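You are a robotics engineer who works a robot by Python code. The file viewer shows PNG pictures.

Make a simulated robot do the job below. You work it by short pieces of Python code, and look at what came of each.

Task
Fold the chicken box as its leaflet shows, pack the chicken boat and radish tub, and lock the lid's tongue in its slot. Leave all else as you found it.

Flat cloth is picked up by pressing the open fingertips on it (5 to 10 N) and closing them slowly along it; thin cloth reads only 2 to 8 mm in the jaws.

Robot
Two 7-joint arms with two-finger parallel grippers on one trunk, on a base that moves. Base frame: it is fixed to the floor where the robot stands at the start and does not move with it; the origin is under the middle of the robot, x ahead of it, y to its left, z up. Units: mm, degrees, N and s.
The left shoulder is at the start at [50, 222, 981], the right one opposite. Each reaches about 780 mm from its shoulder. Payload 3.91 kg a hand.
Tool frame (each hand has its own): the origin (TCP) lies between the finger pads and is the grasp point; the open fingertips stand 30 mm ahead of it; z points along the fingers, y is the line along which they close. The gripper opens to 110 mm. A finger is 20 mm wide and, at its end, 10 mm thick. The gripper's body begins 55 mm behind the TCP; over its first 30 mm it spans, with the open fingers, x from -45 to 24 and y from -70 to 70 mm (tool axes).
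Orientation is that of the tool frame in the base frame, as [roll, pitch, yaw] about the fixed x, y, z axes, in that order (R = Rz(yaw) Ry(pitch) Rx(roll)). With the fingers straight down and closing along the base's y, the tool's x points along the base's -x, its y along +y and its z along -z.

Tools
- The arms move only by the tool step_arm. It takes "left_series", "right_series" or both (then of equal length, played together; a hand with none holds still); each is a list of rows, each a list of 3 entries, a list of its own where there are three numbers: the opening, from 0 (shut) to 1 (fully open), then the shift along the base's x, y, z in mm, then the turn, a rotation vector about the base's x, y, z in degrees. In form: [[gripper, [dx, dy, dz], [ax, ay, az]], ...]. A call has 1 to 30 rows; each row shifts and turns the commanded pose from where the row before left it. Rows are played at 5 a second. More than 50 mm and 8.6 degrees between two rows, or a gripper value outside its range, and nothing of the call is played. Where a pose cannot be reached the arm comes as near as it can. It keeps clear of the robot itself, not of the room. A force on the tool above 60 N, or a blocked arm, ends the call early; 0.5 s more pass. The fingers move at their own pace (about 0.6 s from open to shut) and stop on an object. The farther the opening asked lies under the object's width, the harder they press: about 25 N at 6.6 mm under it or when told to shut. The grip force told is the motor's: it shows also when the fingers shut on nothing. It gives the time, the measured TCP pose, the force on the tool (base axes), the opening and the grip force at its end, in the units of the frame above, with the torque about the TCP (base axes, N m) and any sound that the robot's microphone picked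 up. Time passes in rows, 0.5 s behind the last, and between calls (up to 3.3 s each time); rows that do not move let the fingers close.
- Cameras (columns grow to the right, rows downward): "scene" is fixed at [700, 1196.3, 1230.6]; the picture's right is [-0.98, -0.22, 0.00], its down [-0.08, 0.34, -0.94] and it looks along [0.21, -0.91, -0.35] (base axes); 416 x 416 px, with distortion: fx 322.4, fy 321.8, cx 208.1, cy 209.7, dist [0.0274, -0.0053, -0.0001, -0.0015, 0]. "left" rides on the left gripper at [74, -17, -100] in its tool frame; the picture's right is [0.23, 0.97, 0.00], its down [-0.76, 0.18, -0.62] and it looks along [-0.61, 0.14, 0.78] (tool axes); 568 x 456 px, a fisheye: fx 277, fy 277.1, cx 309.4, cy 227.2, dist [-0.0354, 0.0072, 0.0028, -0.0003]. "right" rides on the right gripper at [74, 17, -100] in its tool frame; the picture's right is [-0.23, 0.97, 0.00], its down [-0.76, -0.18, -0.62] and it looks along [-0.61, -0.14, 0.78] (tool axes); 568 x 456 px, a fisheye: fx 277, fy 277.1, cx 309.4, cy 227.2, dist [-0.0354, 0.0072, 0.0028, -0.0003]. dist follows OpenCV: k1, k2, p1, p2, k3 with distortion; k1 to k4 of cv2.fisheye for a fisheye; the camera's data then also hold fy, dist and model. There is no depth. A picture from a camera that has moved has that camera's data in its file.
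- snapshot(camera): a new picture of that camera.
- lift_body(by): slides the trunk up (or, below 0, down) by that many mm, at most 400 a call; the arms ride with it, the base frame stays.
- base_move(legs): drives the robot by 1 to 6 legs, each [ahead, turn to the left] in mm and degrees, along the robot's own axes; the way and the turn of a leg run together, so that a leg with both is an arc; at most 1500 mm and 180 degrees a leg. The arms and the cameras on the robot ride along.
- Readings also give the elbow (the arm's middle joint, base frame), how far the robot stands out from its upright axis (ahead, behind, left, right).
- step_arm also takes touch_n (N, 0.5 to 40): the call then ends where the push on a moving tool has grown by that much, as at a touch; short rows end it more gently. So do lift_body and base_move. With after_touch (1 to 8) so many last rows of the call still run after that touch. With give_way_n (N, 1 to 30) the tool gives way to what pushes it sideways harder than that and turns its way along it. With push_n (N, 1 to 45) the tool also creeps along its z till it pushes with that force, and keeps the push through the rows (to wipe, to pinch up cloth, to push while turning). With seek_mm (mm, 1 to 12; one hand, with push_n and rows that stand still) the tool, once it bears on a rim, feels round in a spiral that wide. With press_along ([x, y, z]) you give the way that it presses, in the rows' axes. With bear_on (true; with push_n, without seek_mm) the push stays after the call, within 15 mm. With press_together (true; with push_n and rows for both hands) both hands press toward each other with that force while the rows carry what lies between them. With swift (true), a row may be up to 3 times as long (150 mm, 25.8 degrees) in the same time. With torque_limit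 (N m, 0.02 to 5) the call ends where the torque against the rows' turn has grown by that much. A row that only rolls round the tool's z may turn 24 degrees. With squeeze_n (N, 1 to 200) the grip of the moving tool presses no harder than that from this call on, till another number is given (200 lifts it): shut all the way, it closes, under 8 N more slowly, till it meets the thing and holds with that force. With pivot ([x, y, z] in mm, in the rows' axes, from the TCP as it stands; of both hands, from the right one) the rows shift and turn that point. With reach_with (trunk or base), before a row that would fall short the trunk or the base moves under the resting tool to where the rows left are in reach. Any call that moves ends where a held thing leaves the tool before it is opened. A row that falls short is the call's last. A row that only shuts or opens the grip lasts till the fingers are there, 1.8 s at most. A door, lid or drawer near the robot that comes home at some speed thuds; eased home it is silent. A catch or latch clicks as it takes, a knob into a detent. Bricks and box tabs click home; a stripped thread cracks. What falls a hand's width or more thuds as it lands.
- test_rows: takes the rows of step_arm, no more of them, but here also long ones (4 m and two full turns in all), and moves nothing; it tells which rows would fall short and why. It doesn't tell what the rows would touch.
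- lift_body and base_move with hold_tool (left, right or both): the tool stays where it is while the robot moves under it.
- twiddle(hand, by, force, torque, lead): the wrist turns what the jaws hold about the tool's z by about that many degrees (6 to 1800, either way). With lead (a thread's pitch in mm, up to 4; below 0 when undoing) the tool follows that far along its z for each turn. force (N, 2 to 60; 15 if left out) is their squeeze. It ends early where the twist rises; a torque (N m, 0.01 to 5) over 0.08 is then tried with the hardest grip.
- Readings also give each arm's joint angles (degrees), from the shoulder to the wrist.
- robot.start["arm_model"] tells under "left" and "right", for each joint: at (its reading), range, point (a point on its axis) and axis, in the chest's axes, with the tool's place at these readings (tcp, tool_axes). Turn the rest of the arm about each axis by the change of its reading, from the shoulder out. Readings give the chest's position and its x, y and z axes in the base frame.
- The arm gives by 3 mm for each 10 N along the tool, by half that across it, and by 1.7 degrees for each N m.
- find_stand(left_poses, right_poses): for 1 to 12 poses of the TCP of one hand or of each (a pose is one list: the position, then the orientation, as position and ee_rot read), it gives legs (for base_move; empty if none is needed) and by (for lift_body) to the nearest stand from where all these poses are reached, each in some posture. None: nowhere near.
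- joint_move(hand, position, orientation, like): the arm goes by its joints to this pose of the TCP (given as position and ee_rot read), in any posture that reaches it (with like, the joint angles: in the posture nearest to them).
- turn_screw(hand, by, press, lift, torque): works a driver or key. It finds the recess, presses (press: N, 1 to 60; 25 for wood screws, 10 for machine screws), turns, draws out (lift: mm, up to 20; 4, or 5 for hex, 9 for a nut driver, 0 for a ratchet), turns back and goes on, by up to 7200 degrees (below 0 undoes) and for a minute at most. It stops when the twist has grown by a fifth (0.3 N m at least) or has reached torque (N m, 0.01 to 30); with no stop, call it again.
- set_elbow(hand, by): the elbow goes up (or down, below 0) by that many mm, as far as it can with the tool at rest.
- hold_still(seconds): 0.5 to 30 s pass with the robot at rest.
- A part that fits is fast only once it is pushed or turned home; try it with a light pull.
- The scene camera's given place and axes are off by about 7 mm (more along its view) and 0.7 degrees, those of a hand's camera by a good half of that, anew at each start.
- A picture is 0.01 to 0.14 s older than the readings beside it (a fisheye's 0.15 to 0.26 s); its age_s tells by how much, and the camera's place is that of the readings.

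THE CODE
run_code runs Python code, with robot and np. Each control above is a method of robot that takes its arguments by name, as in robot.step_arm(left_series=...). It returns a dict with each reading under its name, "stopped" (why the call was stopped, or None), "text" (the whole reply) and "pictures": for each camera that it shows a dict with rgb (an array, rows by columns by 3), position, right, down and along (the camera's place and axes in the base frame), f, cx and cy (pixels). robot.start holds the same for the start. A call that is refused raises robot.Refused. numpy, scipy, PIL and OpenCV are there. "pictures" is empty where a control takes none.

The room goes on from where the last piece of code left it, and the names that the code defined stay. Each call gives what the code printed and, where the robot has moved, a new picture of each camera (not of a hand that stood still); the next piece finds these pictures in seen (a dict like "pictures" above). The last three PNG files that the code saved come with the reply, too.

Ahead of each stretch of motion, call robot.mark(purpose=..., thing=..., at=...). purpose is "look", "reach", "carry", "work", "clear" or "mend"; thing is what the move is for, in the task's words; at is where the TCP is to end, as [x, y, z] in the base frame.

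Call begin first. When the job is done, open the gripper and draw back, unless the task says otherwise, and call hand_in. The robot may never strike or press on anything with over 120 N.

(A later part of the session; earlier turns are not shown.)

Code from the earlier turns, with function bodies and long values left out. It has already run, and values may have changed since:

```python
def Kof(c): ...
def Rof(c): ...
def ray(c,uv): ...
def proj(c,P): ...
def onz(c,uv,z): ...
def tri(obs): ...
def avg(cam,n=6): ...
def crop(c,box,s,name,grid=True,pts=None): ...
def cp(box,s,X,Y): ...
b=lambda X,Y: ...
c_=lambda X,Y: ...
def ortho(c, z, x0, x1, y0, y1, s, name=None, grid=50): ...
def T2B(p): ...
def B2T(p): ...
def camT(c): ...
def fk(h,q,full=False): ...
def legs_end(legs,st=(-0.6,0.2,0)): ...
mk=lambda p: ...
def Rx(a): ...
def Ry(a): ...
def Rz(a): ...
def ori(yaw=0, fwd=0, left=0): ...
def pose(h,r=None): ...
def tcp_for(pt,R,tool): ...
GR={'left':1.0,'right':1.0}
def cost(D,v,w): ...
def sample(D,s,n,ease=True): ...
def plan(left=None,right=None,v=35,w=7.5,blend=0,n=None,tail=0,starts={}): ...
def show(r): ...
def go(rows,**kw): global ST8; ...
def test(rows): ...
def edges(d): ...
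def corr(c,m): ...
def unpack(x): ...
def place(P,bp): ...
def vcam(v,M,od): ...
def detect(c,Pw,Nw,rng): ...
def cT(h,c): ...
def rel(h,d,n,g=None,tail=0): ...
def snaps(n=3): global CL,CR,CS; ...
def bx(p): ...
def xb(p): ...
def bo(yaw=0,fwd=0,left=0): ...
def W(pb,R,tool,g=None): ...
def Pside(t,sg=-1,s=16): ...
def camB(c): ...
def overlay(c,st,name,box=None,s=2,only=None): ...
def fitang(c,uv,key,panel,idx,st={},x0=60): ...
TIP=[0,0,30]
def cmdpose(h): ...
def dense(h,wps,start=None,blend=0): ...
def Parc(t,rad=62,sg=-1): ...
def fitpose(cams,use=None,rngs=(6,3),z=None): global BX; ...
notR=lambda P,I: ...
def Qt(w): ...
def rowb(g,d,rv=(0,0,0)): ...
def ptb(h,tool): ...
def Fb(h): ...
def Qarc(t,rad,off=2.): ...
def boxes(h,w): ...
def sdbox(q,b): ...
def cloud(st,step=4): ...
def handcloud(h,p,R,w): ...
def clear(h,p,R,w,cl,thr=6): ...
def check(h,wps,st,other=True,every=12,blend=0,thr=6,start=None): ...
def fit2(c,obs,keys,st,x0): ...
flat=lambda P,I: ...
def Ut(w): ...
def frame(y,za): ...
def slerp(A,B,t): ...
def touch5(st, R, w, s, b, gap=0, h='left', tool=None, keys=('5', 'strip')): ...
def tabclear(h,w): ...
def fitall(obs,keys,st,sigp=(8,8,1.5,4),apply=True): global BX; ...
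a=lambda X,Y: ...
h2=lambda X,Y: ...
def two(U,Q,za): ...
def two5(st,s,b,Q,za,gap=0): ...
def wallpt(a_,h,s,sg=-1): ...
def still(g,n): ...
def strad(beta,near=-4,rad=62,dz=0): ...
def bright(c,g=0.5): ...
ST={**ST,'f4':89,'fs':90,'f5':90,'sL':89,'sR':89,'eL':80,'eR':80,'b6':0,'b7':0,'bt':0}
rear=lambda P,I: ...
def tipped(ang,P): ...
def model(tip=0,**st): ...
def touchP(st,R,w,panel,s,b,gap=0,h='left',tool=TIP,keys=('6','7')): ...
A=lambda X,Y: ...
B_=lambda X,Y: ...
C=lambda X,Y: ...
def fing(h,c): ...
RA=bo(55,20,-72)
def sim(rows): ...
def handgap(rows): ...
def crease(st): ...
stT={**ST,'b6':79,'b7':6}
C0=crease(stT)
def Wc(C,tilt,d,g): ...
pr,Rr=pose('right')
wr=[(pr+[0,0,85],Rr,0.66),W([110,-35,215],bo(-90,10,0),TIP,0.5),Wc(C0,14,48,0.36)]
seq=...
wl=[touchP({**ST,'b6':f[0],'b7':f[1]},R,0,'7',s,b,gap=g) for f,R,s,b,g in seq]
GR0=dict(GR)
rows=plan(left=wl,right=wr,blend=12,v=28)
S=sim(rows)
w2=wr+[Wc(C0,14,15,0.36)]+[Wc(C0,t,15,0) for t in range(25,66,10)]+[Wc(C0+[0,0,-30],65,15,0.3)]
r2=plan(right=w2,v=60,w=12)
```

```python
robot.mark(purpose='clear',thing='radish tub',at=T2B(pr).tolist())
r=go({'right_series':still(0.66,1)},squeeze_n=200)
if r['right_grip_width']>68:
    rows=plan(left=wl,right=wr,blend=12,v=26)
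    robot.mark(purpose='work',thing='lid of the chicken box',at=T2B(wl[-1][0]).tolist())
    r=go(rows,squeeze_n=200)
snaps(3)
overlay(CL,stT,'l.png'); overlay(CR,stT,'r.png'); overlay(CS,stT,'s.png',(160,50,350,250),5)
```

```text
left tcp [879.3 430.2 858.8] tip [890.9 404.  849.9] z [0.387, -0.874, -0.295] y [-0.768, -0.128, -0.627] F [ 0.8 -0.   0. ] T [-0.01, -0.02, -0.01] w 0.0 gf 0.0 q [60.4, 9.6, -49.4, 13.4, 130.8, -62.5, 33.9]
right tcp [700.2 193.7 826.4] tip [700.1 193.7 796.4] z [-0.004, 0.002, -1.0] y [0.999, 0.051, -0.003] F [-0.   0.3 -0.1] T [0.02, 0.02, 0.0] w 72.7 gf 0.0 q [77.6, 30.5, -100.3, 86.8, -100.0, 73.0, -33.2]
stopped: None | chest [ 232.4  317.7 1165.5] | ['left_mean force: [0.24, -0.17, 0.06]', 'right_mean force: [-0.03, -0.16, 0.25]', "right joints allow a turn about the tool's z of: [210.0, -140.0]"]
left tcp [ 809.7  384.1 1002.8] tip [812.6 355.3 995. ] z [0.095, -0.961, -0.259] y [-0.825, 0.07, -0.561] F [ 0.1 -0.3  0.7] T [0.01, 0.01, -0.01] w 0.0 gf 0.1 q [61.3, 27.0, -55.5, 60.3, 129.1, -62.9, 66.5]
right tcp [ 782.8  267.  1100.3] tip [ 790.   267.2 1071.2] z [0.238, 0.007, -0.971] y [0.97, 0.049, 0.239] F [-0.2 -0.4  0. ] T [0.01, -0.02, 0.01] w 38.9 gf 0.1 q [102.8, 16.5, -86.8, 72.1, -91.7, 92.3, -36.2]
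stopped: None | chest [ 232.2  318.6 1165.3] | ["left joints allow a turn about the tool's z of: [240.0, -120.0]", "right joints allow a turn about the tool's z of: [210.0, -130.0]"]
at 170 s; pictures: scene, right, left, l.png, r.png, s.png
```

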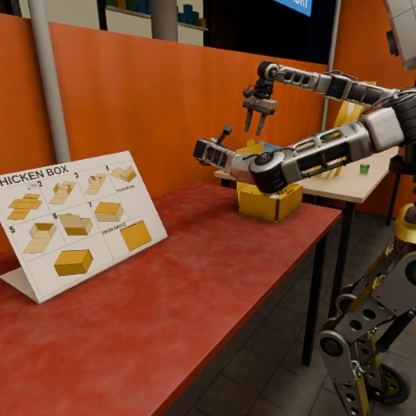

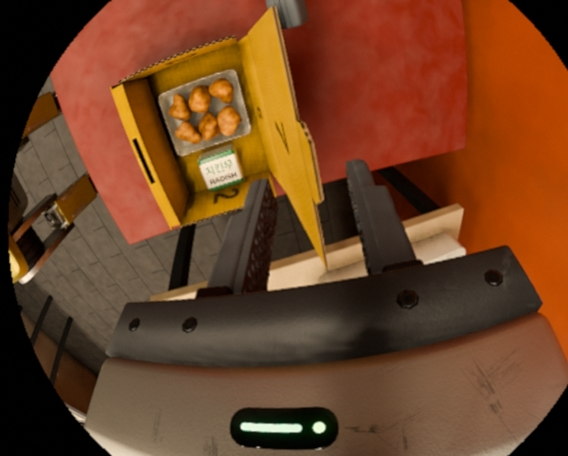

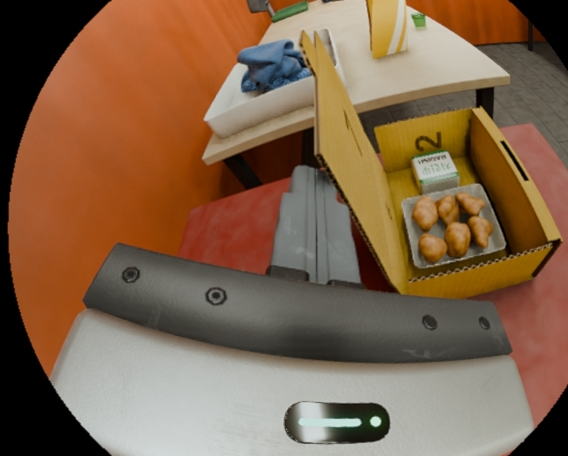

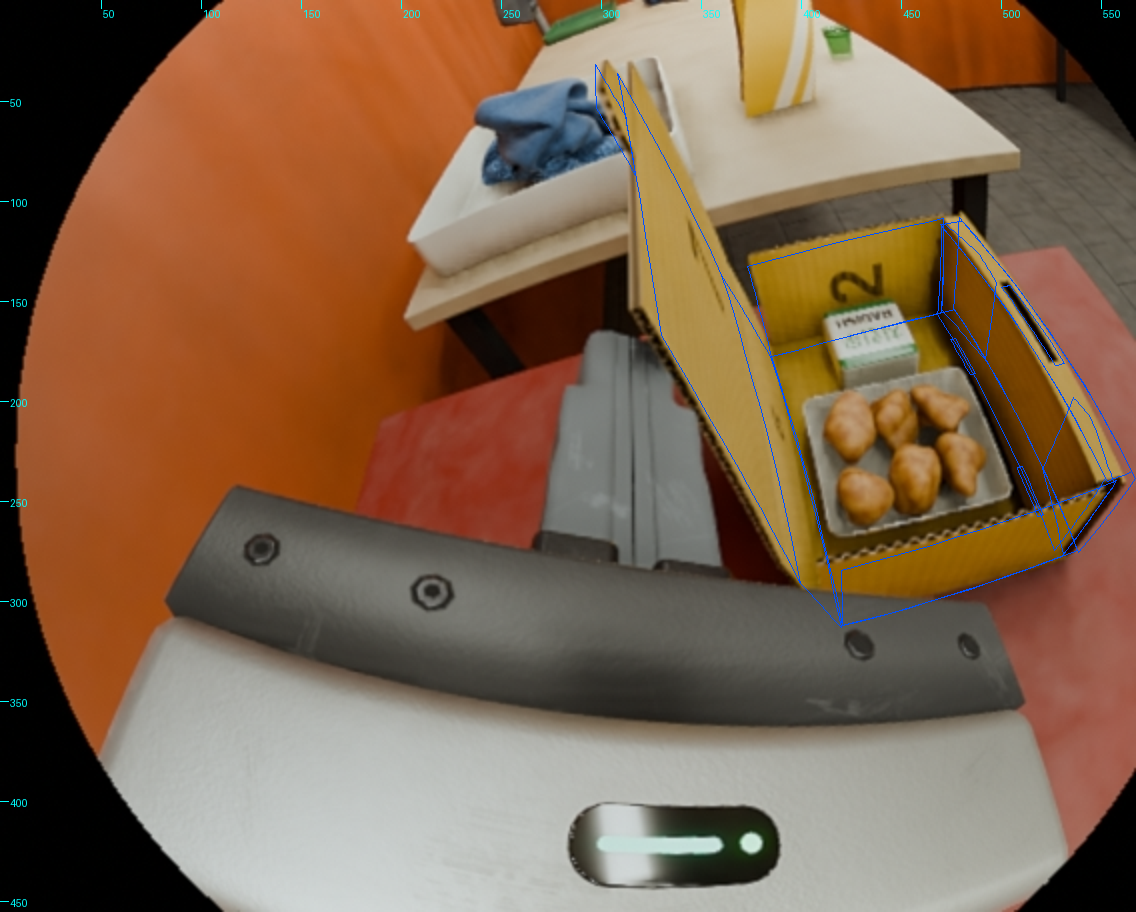

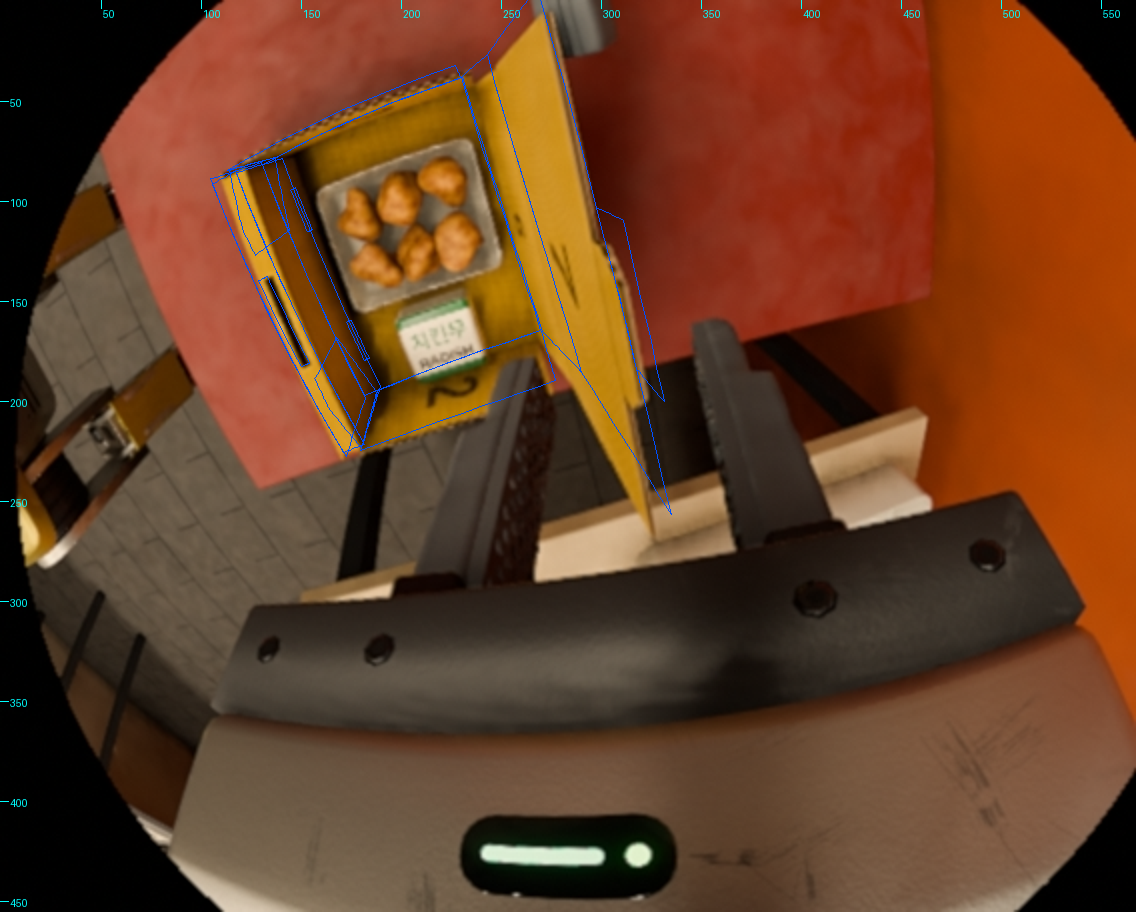

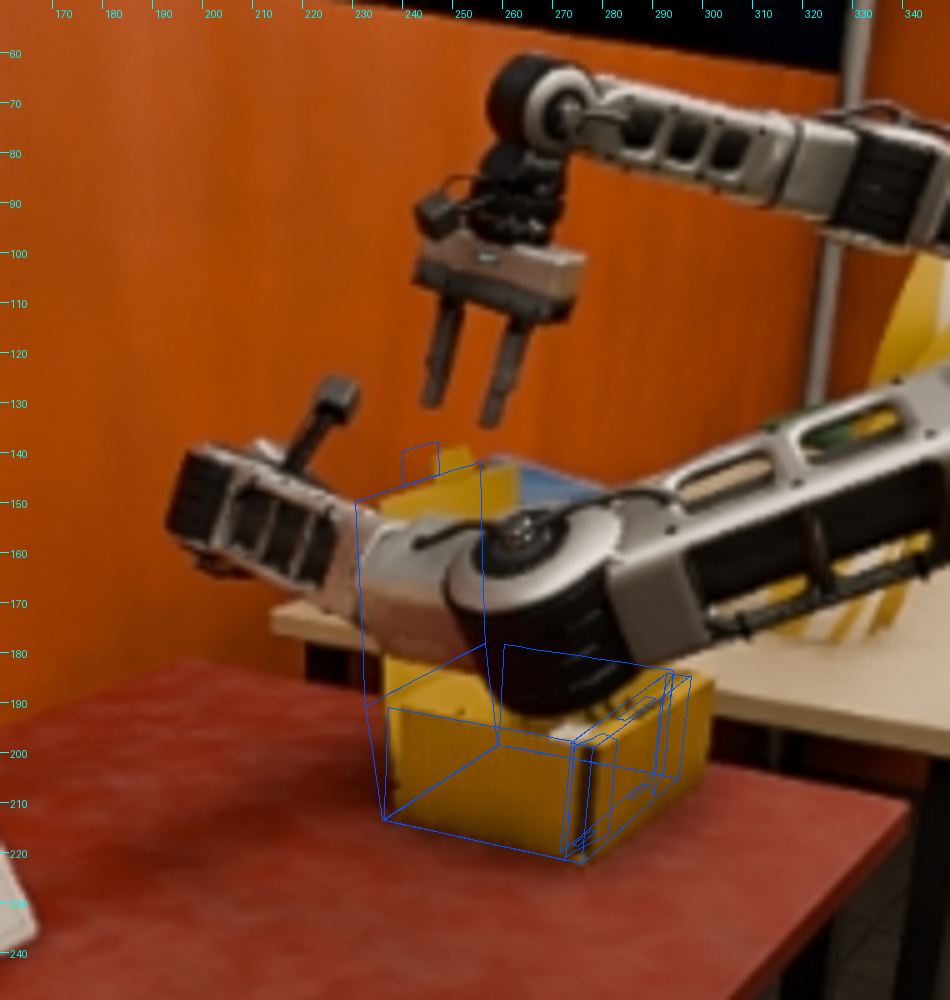

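```python
crop(CL,(280,20,360,170),7,'l.png'); crop(CR,(255,0,355,280),4,'r.png')
```

```text
at 170 s; pictures: l.png, r.png
```

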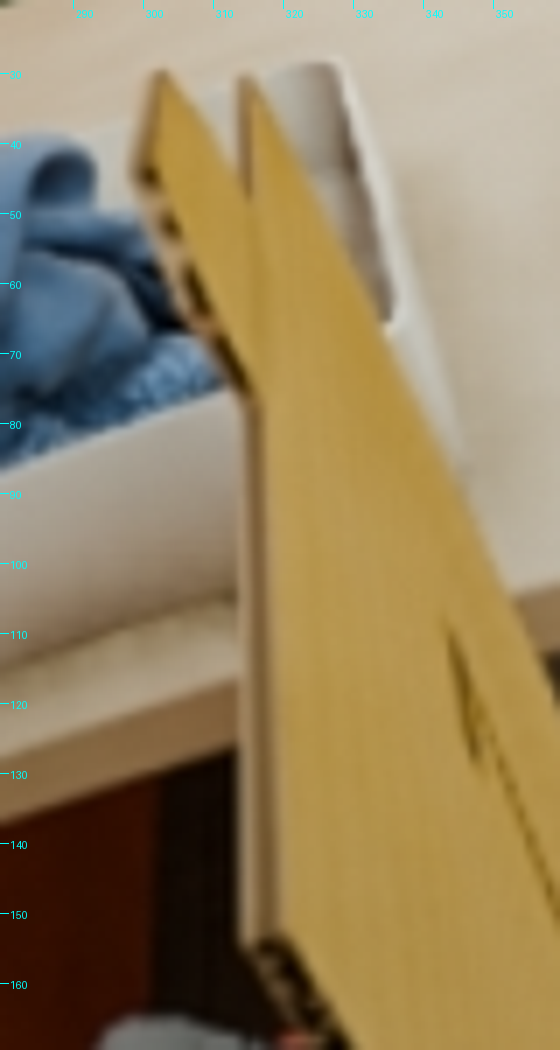

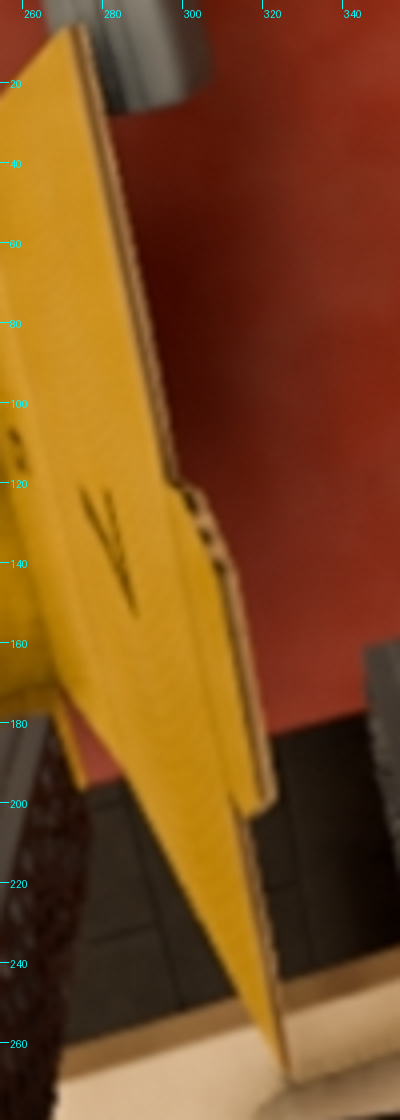

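```python
zl=lambda X,Y:cp((280,20),7,X,Y); zr=lambda X,Y:cp((255,0),4,X,Y)
T={}
for k,l,r_ in (('lidL',(262,942),(76,26)),('lidR',(246,77),(289,1080)),('rootL',(250,402),(174,482)),('tipL',(141,165),(230,572)),('tipR',(161,72),(269,800))):
    T[k],e=tri([(CL,zl(*l)),(CR,zr(*r_))]); print(k,T[k],e,xb(T[k]))
print(np.linalg.norm(T['lidL']-T['lidR']),np.linalg.norm(T['tipL']-T['tipR']))
obsR=[(CR,'4',2,h2(223,175)),(CR,'4',3,h2(340,457)),(CR,'sideL',2,h2(469,73)),(CR,'sideR',2,h2(552,393)),(CR,'tslot',(0,3),h2(308,366)),(CR,'tslot',(1,2),h2(270,277)),(CR,'7',(2,3),zr(76,26)),(CR,'7',(2,3),zr(289,1080)),(CR,'7',2,zr(76,31)),(CR,'7',3,zr(289,1077))]
obsL=[(CL,'4',2,h2(1126,478)),(CL,'4',3,h2(960,213)),(CL,'sideL',2,h2(817,560)),(CL,'sideR',2,h2(749,253)),(CL,'tslot',(0,3),h2(1006,282)),(CL,'tslot',(1,2),h2(1057,361)),(CL,'7',2,zl(262,930)),(CL,'7',3,zl(246,79))]
fitall(obsR,['b6','b7'],stT,apply=False); fitall(obsL,['b6','b7'],stT,apply=False); s=fitall(obsL+obsR,['b6','b7'],stT,apply=False)
```

```text
lidL [ 796.6  367.  1024.2] [1.8, 1.8] [193.2  98.  241.7]
lidR [ 795.5  150.6 1024.8] [1.0, 1.0] [ 181.2 -118.   242.3]
rootL [ 796.1  289.5 1026.2] [1.3, 1.3] [188.8  20.7 243.7]
tipL [ 797.6  280.8 1049.9] [1.0, 1.0] [189.9  11.9 267.4]
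tipR [ 797.1  241.1 1049.6] [0.8, 0.8] [187.4 -27.7 267.1]
216.41257313068786 39.6710908294868
pose [609.5 258.9 782.3  -0. ] {'b6': 82.4, 'b7': 2.6} res [-2.  -0.2  0.6  0.9  0.7  1.5  0.3  0.2 -0.4 -0.2  0.1  0.1  0.1 -0.4
 -0.3 -0.5]
pose [611.5 258.6 784.5  -0.1] {'b6': 74.9, 'b7': 13.9} res [-0.7  1.   1.   0.7  0.6 -3.2 -0.6  1.3 -0.3 -0.2  0.3 -0.3 -1.1  0.6]
pose [610.9 258.8 784.    0. ] {'b6': 75.3, 'b7': 14.0} res [-0.2  1.3  1.3  1.1  1.6 -2.6 -0.1  1.7 -0.7 -0.7  7.1 -0.9  1.3  0.2
 -1.7 -0.4  1.3  1.3  1.8  1.   1.5  0.4  0.  -0.  -1.  -0.8  1.1 -0.7
  0.6 -0.7]
at 170 s; pictures: none, as the robot has not moved
```

```python
BX=np.array([610,258.9,782.5,-0.1]); stT={**ST,'b6':80,'b7':6}
C0=xb([795.5,260,1024.5]); print(C0,crease(stT))
w=Wc(C0,14,14.5,0.28)
robot.mark(purpose='reach',thing="lid's tongue",at=T2B(w[0]).tolist())
rows=plan(right=[w],n=3); rows['right_series']+=still(0,1)
r=go(rows); snaps(3); print(ptb('right',[0,0,44.5]))
overlay(CL,stT,'l.png'); overlay(CR,stT,'r.png'); crop(CS,(210,90,300,180),10,'s.png')
```

```text
[185.5   1.4 242. ] [186.3   0.  241.3]
left tcp [ 809.7  383.8 1002.5] tip [812.5 354.9 994.7] z [0.095, -0.961, -0.259] y [-0.825, 0.07, -0.561] F [-0.2 -0.4 -0.6] T [0.02, 0.01, -0.01] w 0.0 gf 0.0 q [61.2, 27.0, -55.5, 60.3, 129.1, -62.9, 66.5]
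right tcp [ 782.9  260.7 1064.3] tip [ 790.2  260.9 1035.2] z [0.24, 0.006, -0.971] y [0.971, -0.003, 0.24] F [ 0.2 -0.1  0. ] T [0.02, 0.06, -0.05] w 2.1 gf 25.2 q [99.5, 18.4, -88.5, 75.3, -94.0, 89.0, -32.1]
stopped: None | chest [ 232.2  318.6 1165.3] | ["right joints allow a turn about the tool's z of: [200.0, -140.0]"]
[183.6   2.4 238.6]
at 172 s; pictures: scene, right, l.png, r.png, s.png
```

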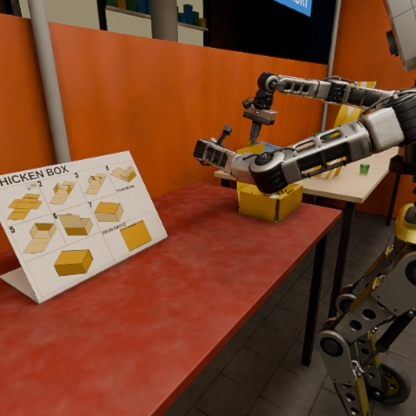

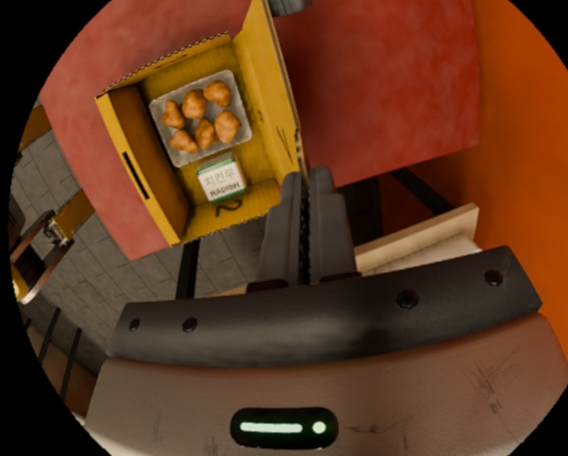

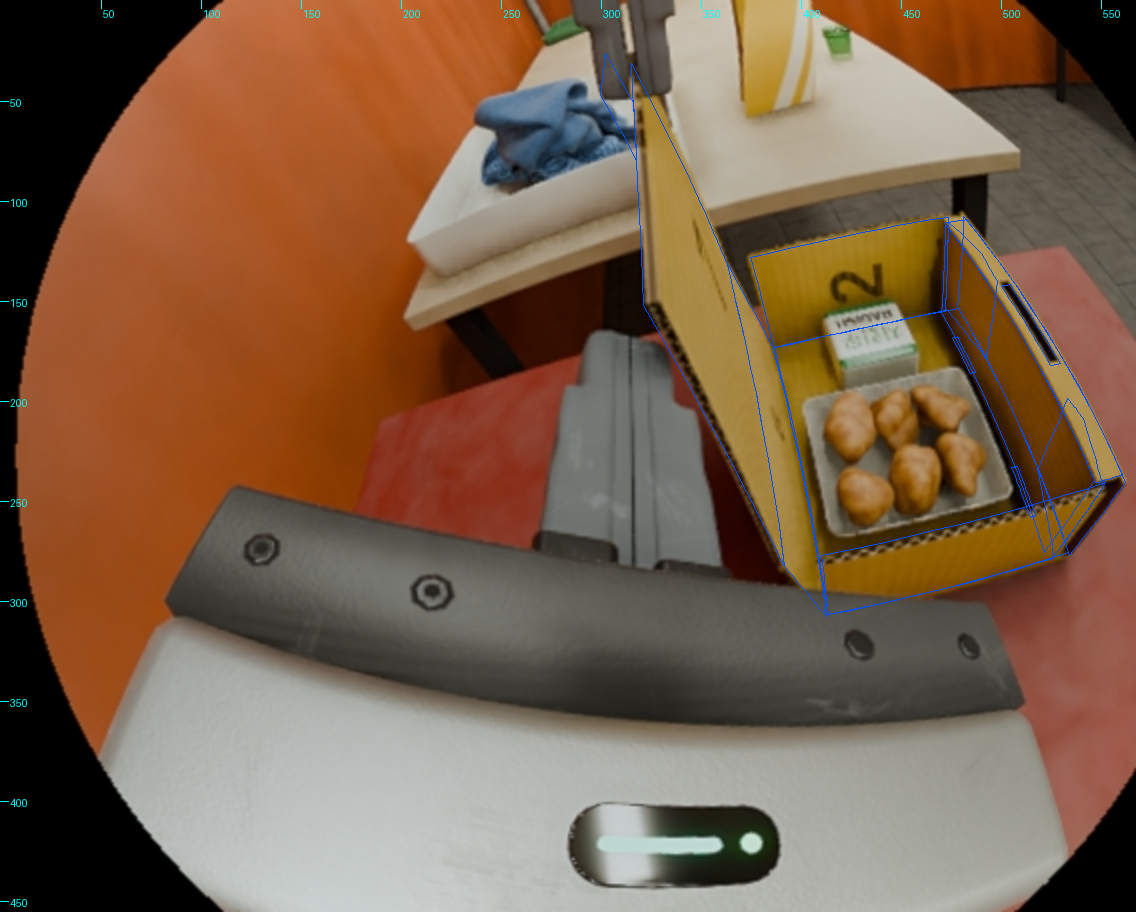

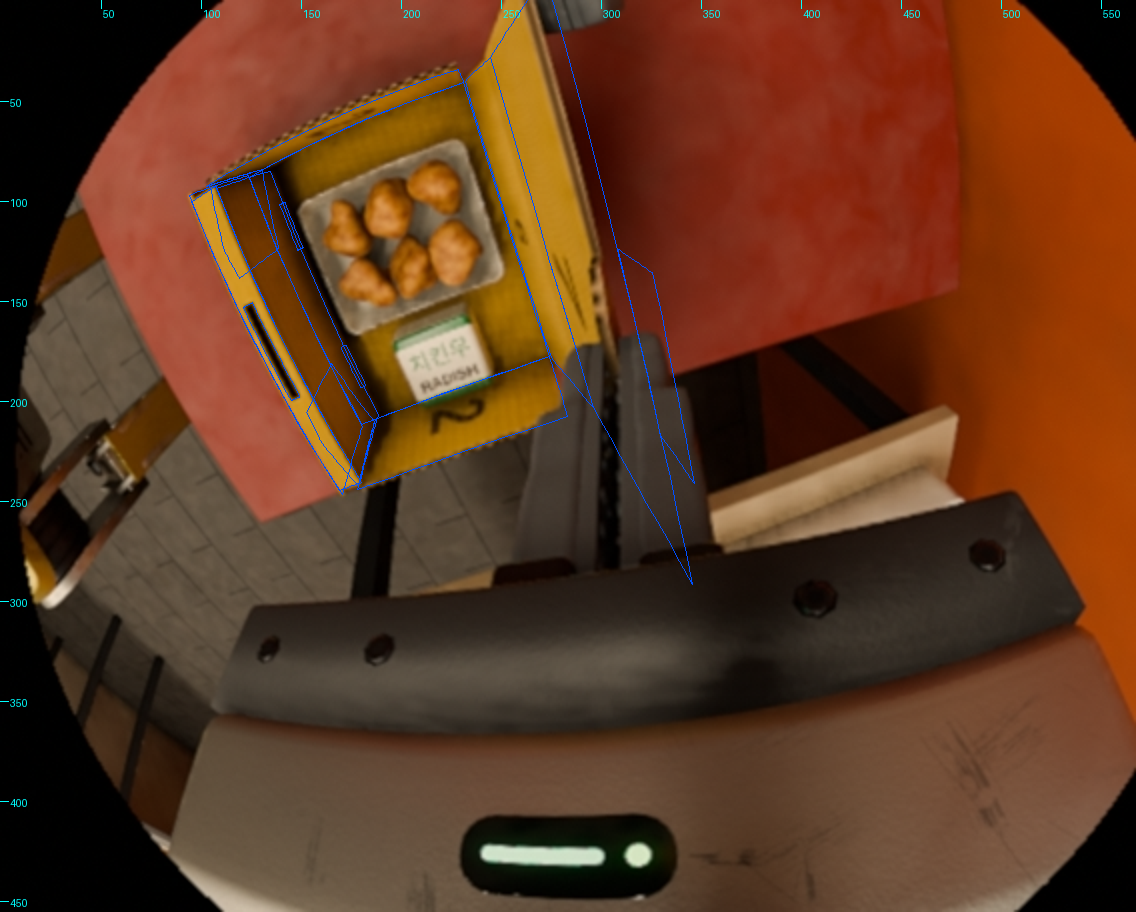

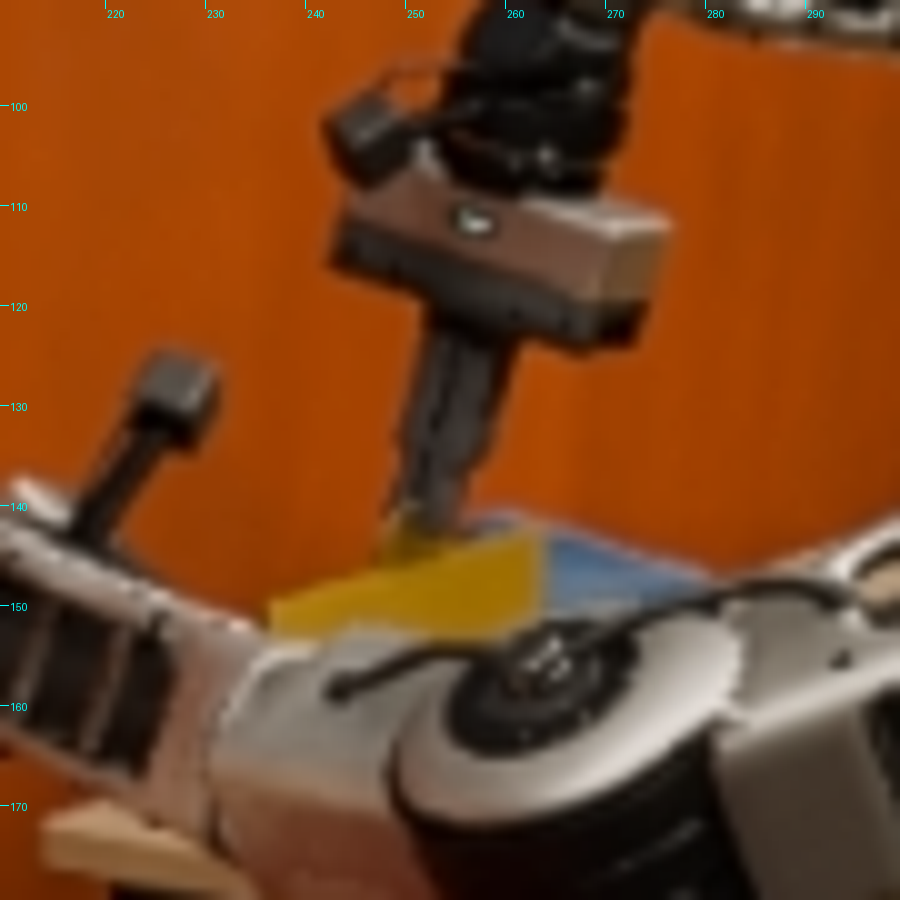

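```python
pr,Rr=pose('right')
root,e=tri([(CL,h2(645,147)),(CR,h2(595,257))]); print(root,e,(root-pr)@Rr)
d=ray(CL,h2(633,97))[0]; ft=CL['position']+d*(271-CL['position'][1])/d[1]; print('fingertip seen',ft,(ft-pr)@Rr)
dd=float(np.clip(((root-ft)@Rr)[2]+1,11.5,15)); print(dd)
Cc=xb(pr+Rr[:,2]*(30+dd)); print(Cc)
wr=[Wc(Cc+np.array([1.5,0,0.5])*(t-14)/54,t,dd,0) for t in (20,28,36,44,52,60,68)]
rows=plan(right=wr,w=7); test(rows)
```

```text
[ 790.9  290.2 1027.5] [1.3, 1.3] [29.3 -1.2 37.8]
fingertip seen [ 791.2  271.  1039.8] [10.2  2.1 25.8]
12.957081460204945
[183.3   2.4 240.1]
{'right_series': 9} every row is in reach
at 172 s; pictures: scene
```

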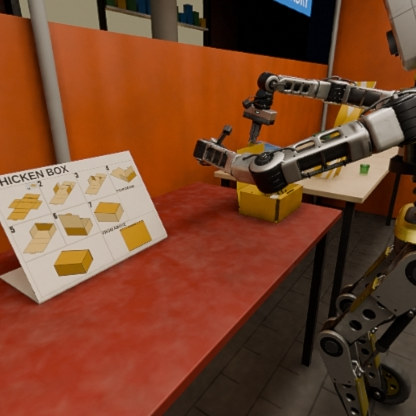

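```python
dd=12; Cc=xb(pr+Rr[:,2]*(30+dd))
wr=[Wc(Cc+np.array([1.5,0,0.0])*(t-14)/54,t,dd,0) for t in (20,28,36,44,52,60,68)]
robot.mark(purpose='work',thing="lid's tongue",at=T2B(wr[-1][0]).tolist())
r=go(plan(right=wr,w=7,tail=2)); snaps(3); print(ptb('right',[0,0,42]))
overlay(CL,stT,'l.png'); overlay(CR,stT,'r.png'); crop(CS,(210,90,320,200),9,'s.png')
```

```text
left tcp [ 809.9  383.8 1002.4] tip [812.7 355.  994.6] z [0.095, -0.961, -0.259] y [-0.825, 0.07, -0.561] F [-0.6  0.5 -0.2] T [0.01, -0.03, 0.01] w 0.0 gf 0.0 q [61.3, 26.9, -55.5, 60.3, 129.1, -62.9, 66.5]
right tcp [ 756.8  258.9 1041.6] tip [ 784.6  258.8 1030.3] z [0.927, -0.006, -0.376] y [0.376, -0.004, 0.927] F [0.9 0.  0.2] T [0.02, 0.07, 0.03] w 2.1 gf 24.4 q [95.9, 27.1, -106.8, 116.6, -160.2, 84.8, 14.0]
stopped: None | chest [ 232.3  318.5 1165. ] | ['left_mean force: [-0.12, 0.1, -0.04]', 'right_mean force: [0.04, -0.21, -0.46]', "right joints allow a turn about the tool's z of: [160.0, -220.0]"]
[185.7   0.1 243.3]
at 174 s; pictures: scene, right, l.png, r.png, s.png
```

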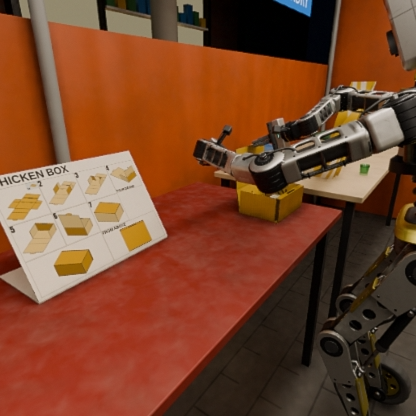

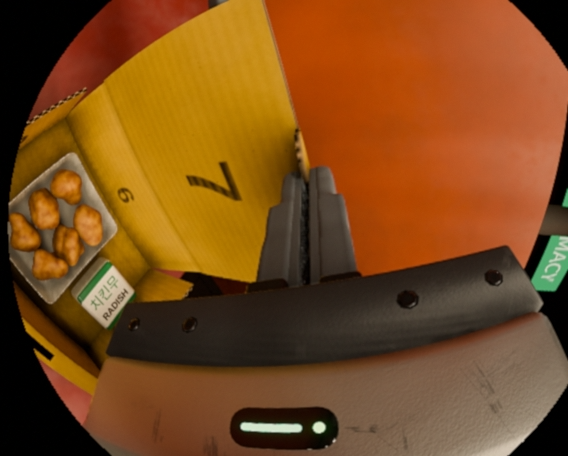

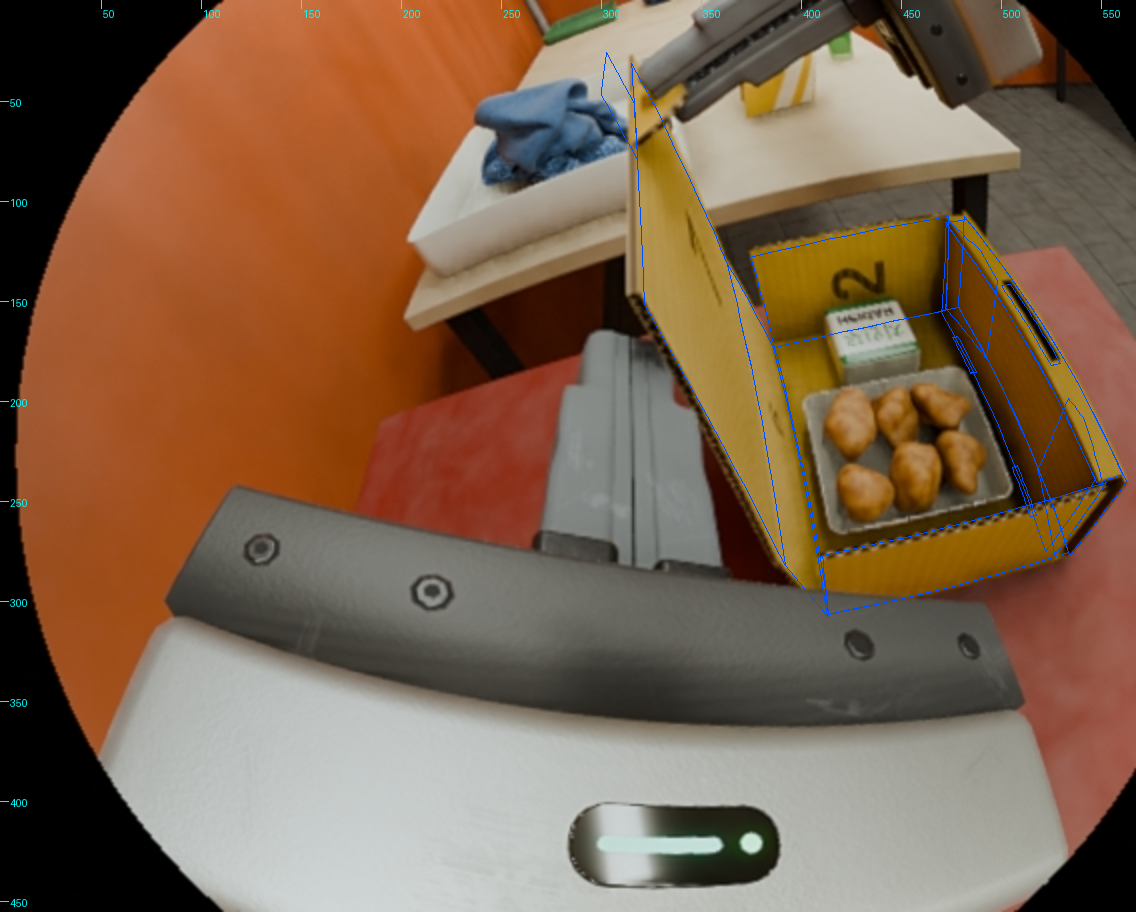

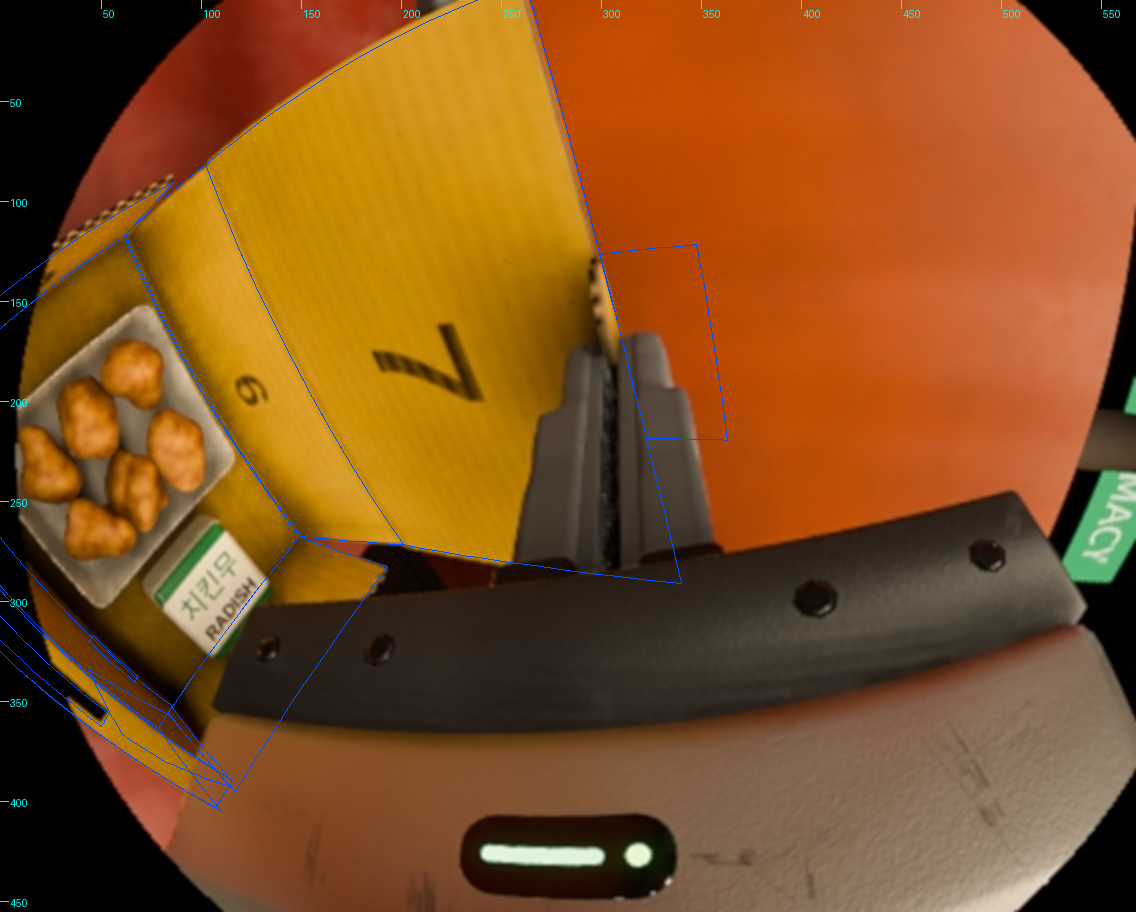

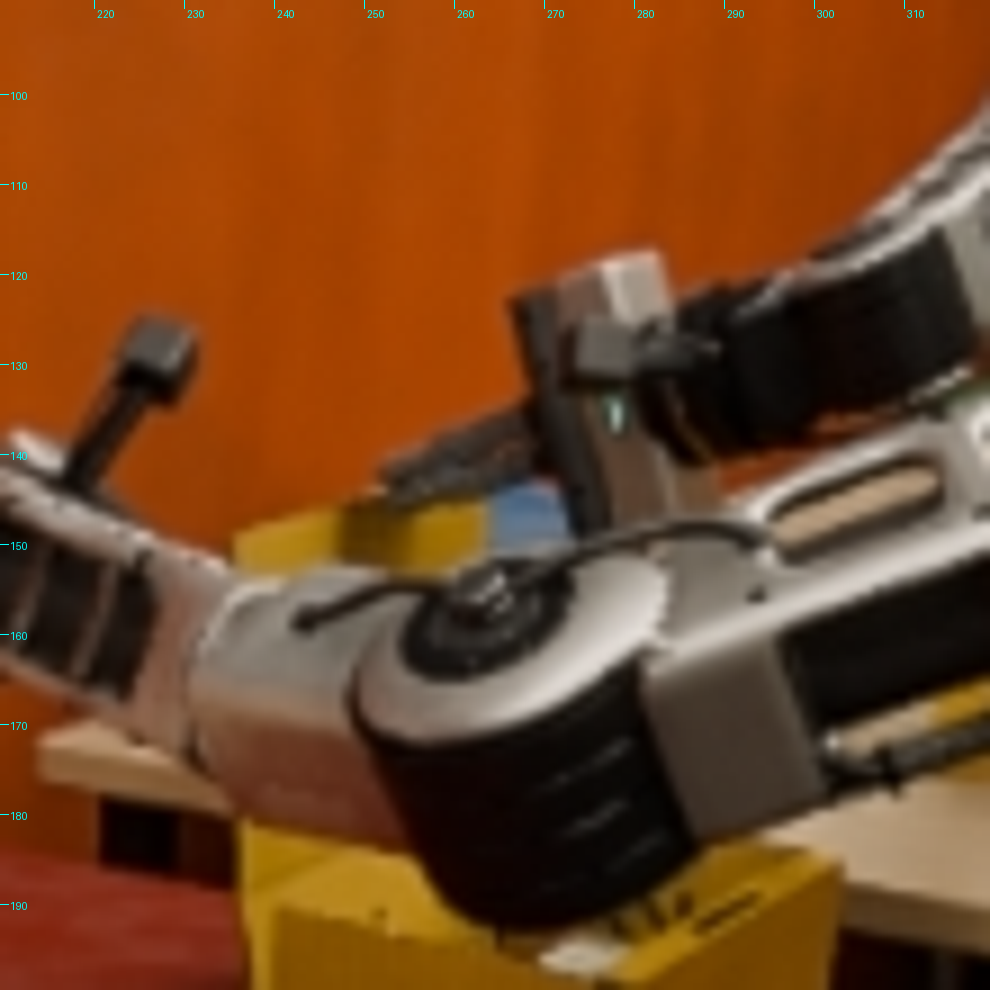

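```python
Cw=np.array([185.3,0.1,241.5]); wq=26
def Qw(th,tilt,ex=0,r=12.5):
    t=np.radians(th); return W(Cw+[-r*np.sin(t)+1.3*np.cos(t),0,r*np.cos(t)+1.3*np.sin(t)-ex],bo(-90,tilt,0),[0,wq/2,30],wq/110)
wr=[Qw(68,67),Qw(90,66,.5),Qw(112,65,1.2),Qw(135,64,2)]
GR0=dict(GR); GR['right']=wq/110
rows=plan(right=wr,n=6,tail=2); GR.update(GR0)
rows['right_series']=still(wq/110,1)+rows['right_series']
test(rows)
robot.mark(purpose='work',thing="lid's tongue",at=T2B(wr[-1][0]).tolist())
r=go(rows); snaps(3); print(ptb('right',[0,13,30]))
overlay(CL,stT,'l.png',(240,0,568,330),3.3); overlay(CR,stT,'r.png')
```

```text
{'right_series': 9} every row is in reach
left tcp [ 809.9  384.3 1002.9] tip [812.8 355.4 995.2] z [0.098, -0.961, -0.257] y [-0.824, 0.067, -0.562] F [ 1.1  0.8 -0.4] T [-0.03, -0.0, 0.02] w 0.0 gf 0.1 q [61.3, 27.0, -55.5, 60.2, 129.1, -62.9, 66.5]
right tcp [ 752.3  261.  1015. ] tip [ 779.4  261.  1002.1] z [0.903, 0.0, -0.429] y [0.429, 0.004, 0.903] F [-0.1 -1.   1.6] T [0.04, -0.12, -0.04] w 26.4 gf 1.3 q [94.3, 26.7, -108.2, 116.0, -159.1, 83.2, 14.7]
stopped: None | chest [ 231.9  318.6 1165.1] | ['left_mean force: [1.75, -0.18, -0.03]', 'right_mean force: [-0.7, -0.24, 1.77]', "right joints allow a turn about the tool's z of: [160.0, -220.0]"]
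[175.    2.4 231.4]
at 176 s; pictures: scene, right, l.png, r.png
```

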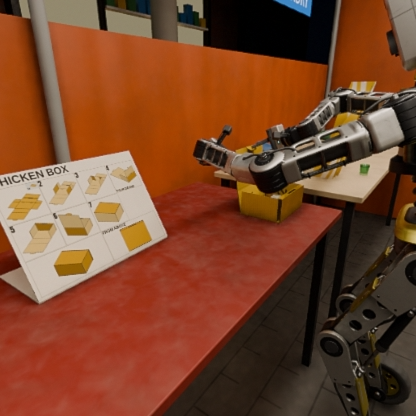

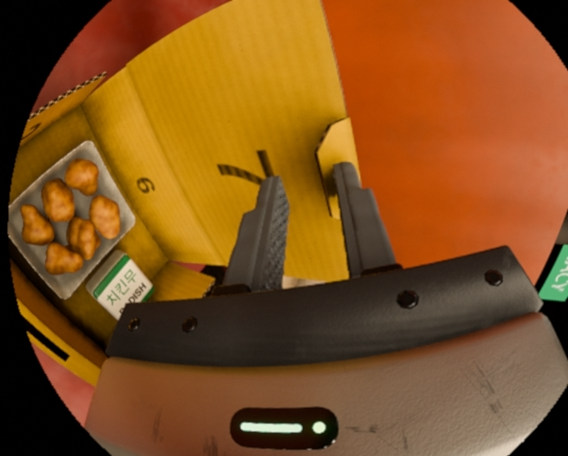

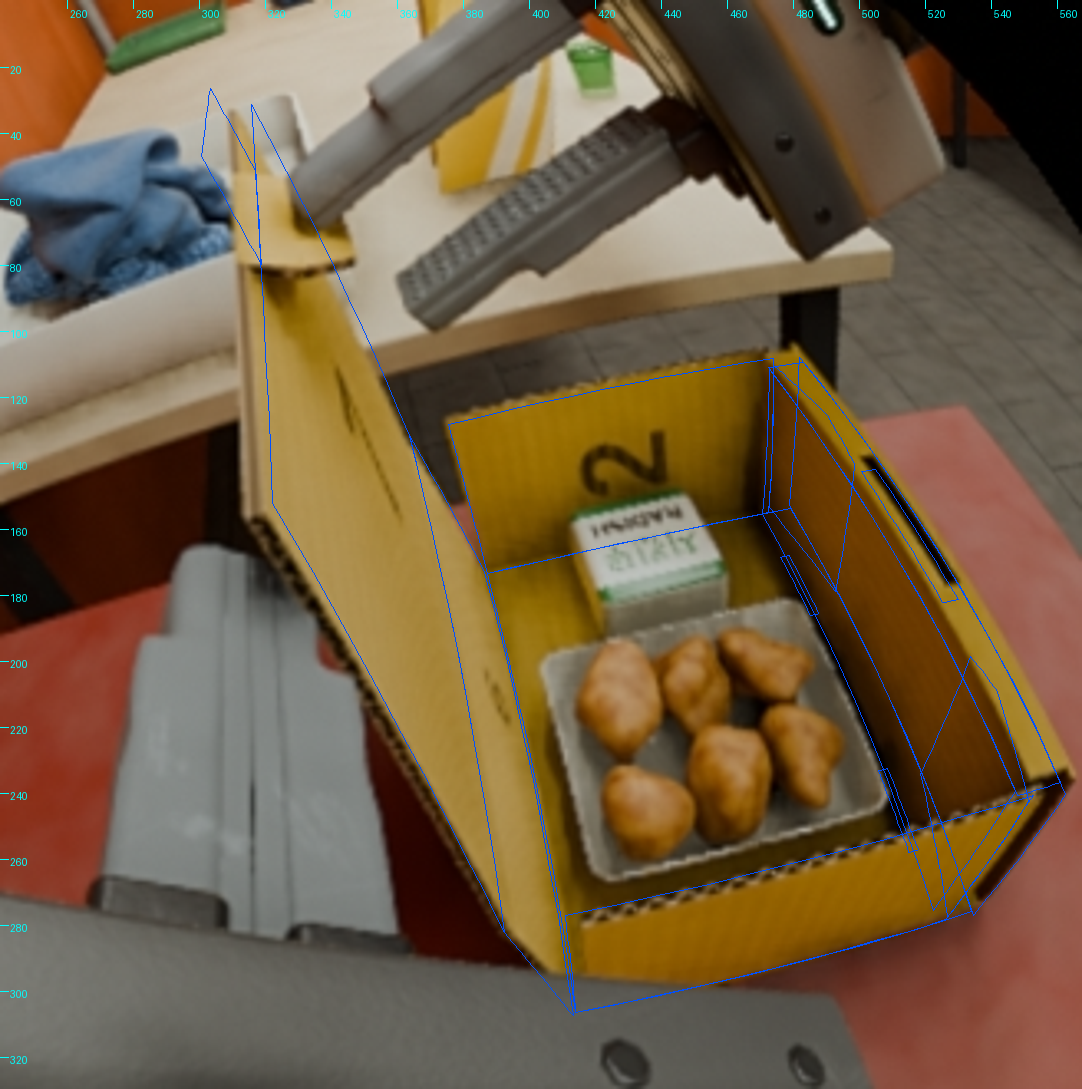

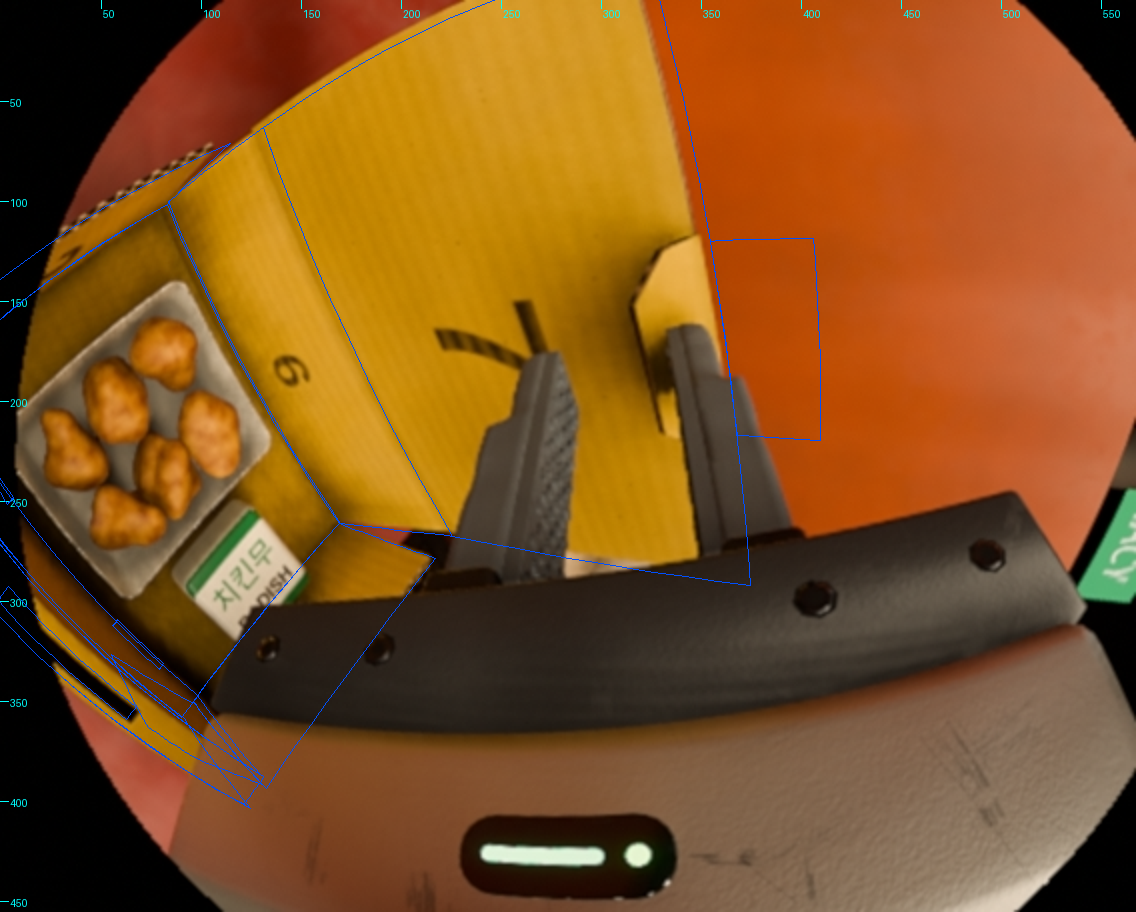

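```python
z3=lambda X,Y:cp((240,0),3.3,X,Y)
a_,e1=tri([(CL,z3(245,263)),(CR,h2(697,236))]); b_,e2=tri([(CL,z3(354,260)),(CR,h2(632,305))])
print(xb(a_),e1,xb(b_),e2); d=xb(b_)-xb(a_); print(np.degrees(np.arctan2(-d[0],d[2])),np.hypot(d[0],d[2]))
q_,e=tri([(CL,z3(314,227)),(CR,h2(668,328))]); print(xb(q_),e)
```

```text
[188.7  31.  239.8] [2.7, 2.7] [168.4  20.5 228.2] [3.0, 3.0]
119.82330145765495 23.318301228377518
[174.4  11.  234. ] [3.4, 3.4]
at 176 s; pictures: none, as the robot has not moved
```

```python
pr,Rr=pose('right')
wr=[(pr-Rr[:,2]*42+[0,0,4],Rr,wq/110),W([30,35,175],bo(-90,46,0),TIP,0),W([-26,62,112],bo(-90,41,0),TIP,0),W([-20,68,70],bo(-90,40,0),TIP,0)]
rows=plan(right=wr,blend=22,v=32); test(rows); print(handgap(rows)); check('right',wr,{**stT,'bt':120},blend=22)
```

```text
{'right_series': 10} every row is in reach
[90, 103, 110, 125, 149, 165, 170, 173, 171, 170]
0 / 289 [169.4   2.4 219.6] {'tongue:tip+': -2.6}
at 176 s; pictures: scene
```

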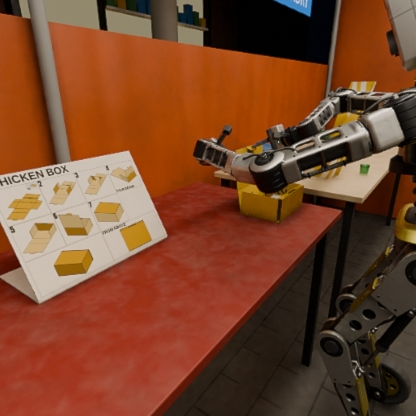

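```python
robot.mark(purpose='reach',thing='front wall of the chicken box',at=T2B(wr[-1][0]).tolist())
r=go(rows); snaps(3); print(ptb('right',[0,10,30]))
stT['bt']=60
overlay(CL,stT,'l.png',(240,0,568,330),3.3); overlay(CR,stT,'r.png'); crop(CS,(200,110,350,240),7,'s.png')
```

```text
left tcp [ 809.9  383.8 1002.4] tip [812.7 355.  994.6] z [0.095, -0.961, -0.259] y [-0.825, 0.07, -0.561] F [ 0.8 -0.5  0. ] T [0.01, 0.02, 0.01] w 0.0 gf 0.1 q [61.4, 27.0, -55.5, 60.4, 129.1, -62.9, 66.7]
right tcp [570.2 327.7 873.4] tip [589.5 327.7 850.5] z [0.644, -0.002, -0.765] y [0.765, -0.0, 0.644] F [-0.1 -0.8  0. ] T [-0.02, -0.04, 0.02] w 0.1 gf 19.2 q [83.0, 5.4, -116.5, 122.5, -144.0, 95.3, 37.2]
stopped: None | chest [ 232.4  317.9 1163.5] | ["right joints allow a turn about the tool's z of: [160.0, -150.0]"]
[-13.   68.7  74.4]
at 178 s; pictures: scene, right, l.png, r.png, s.png
```

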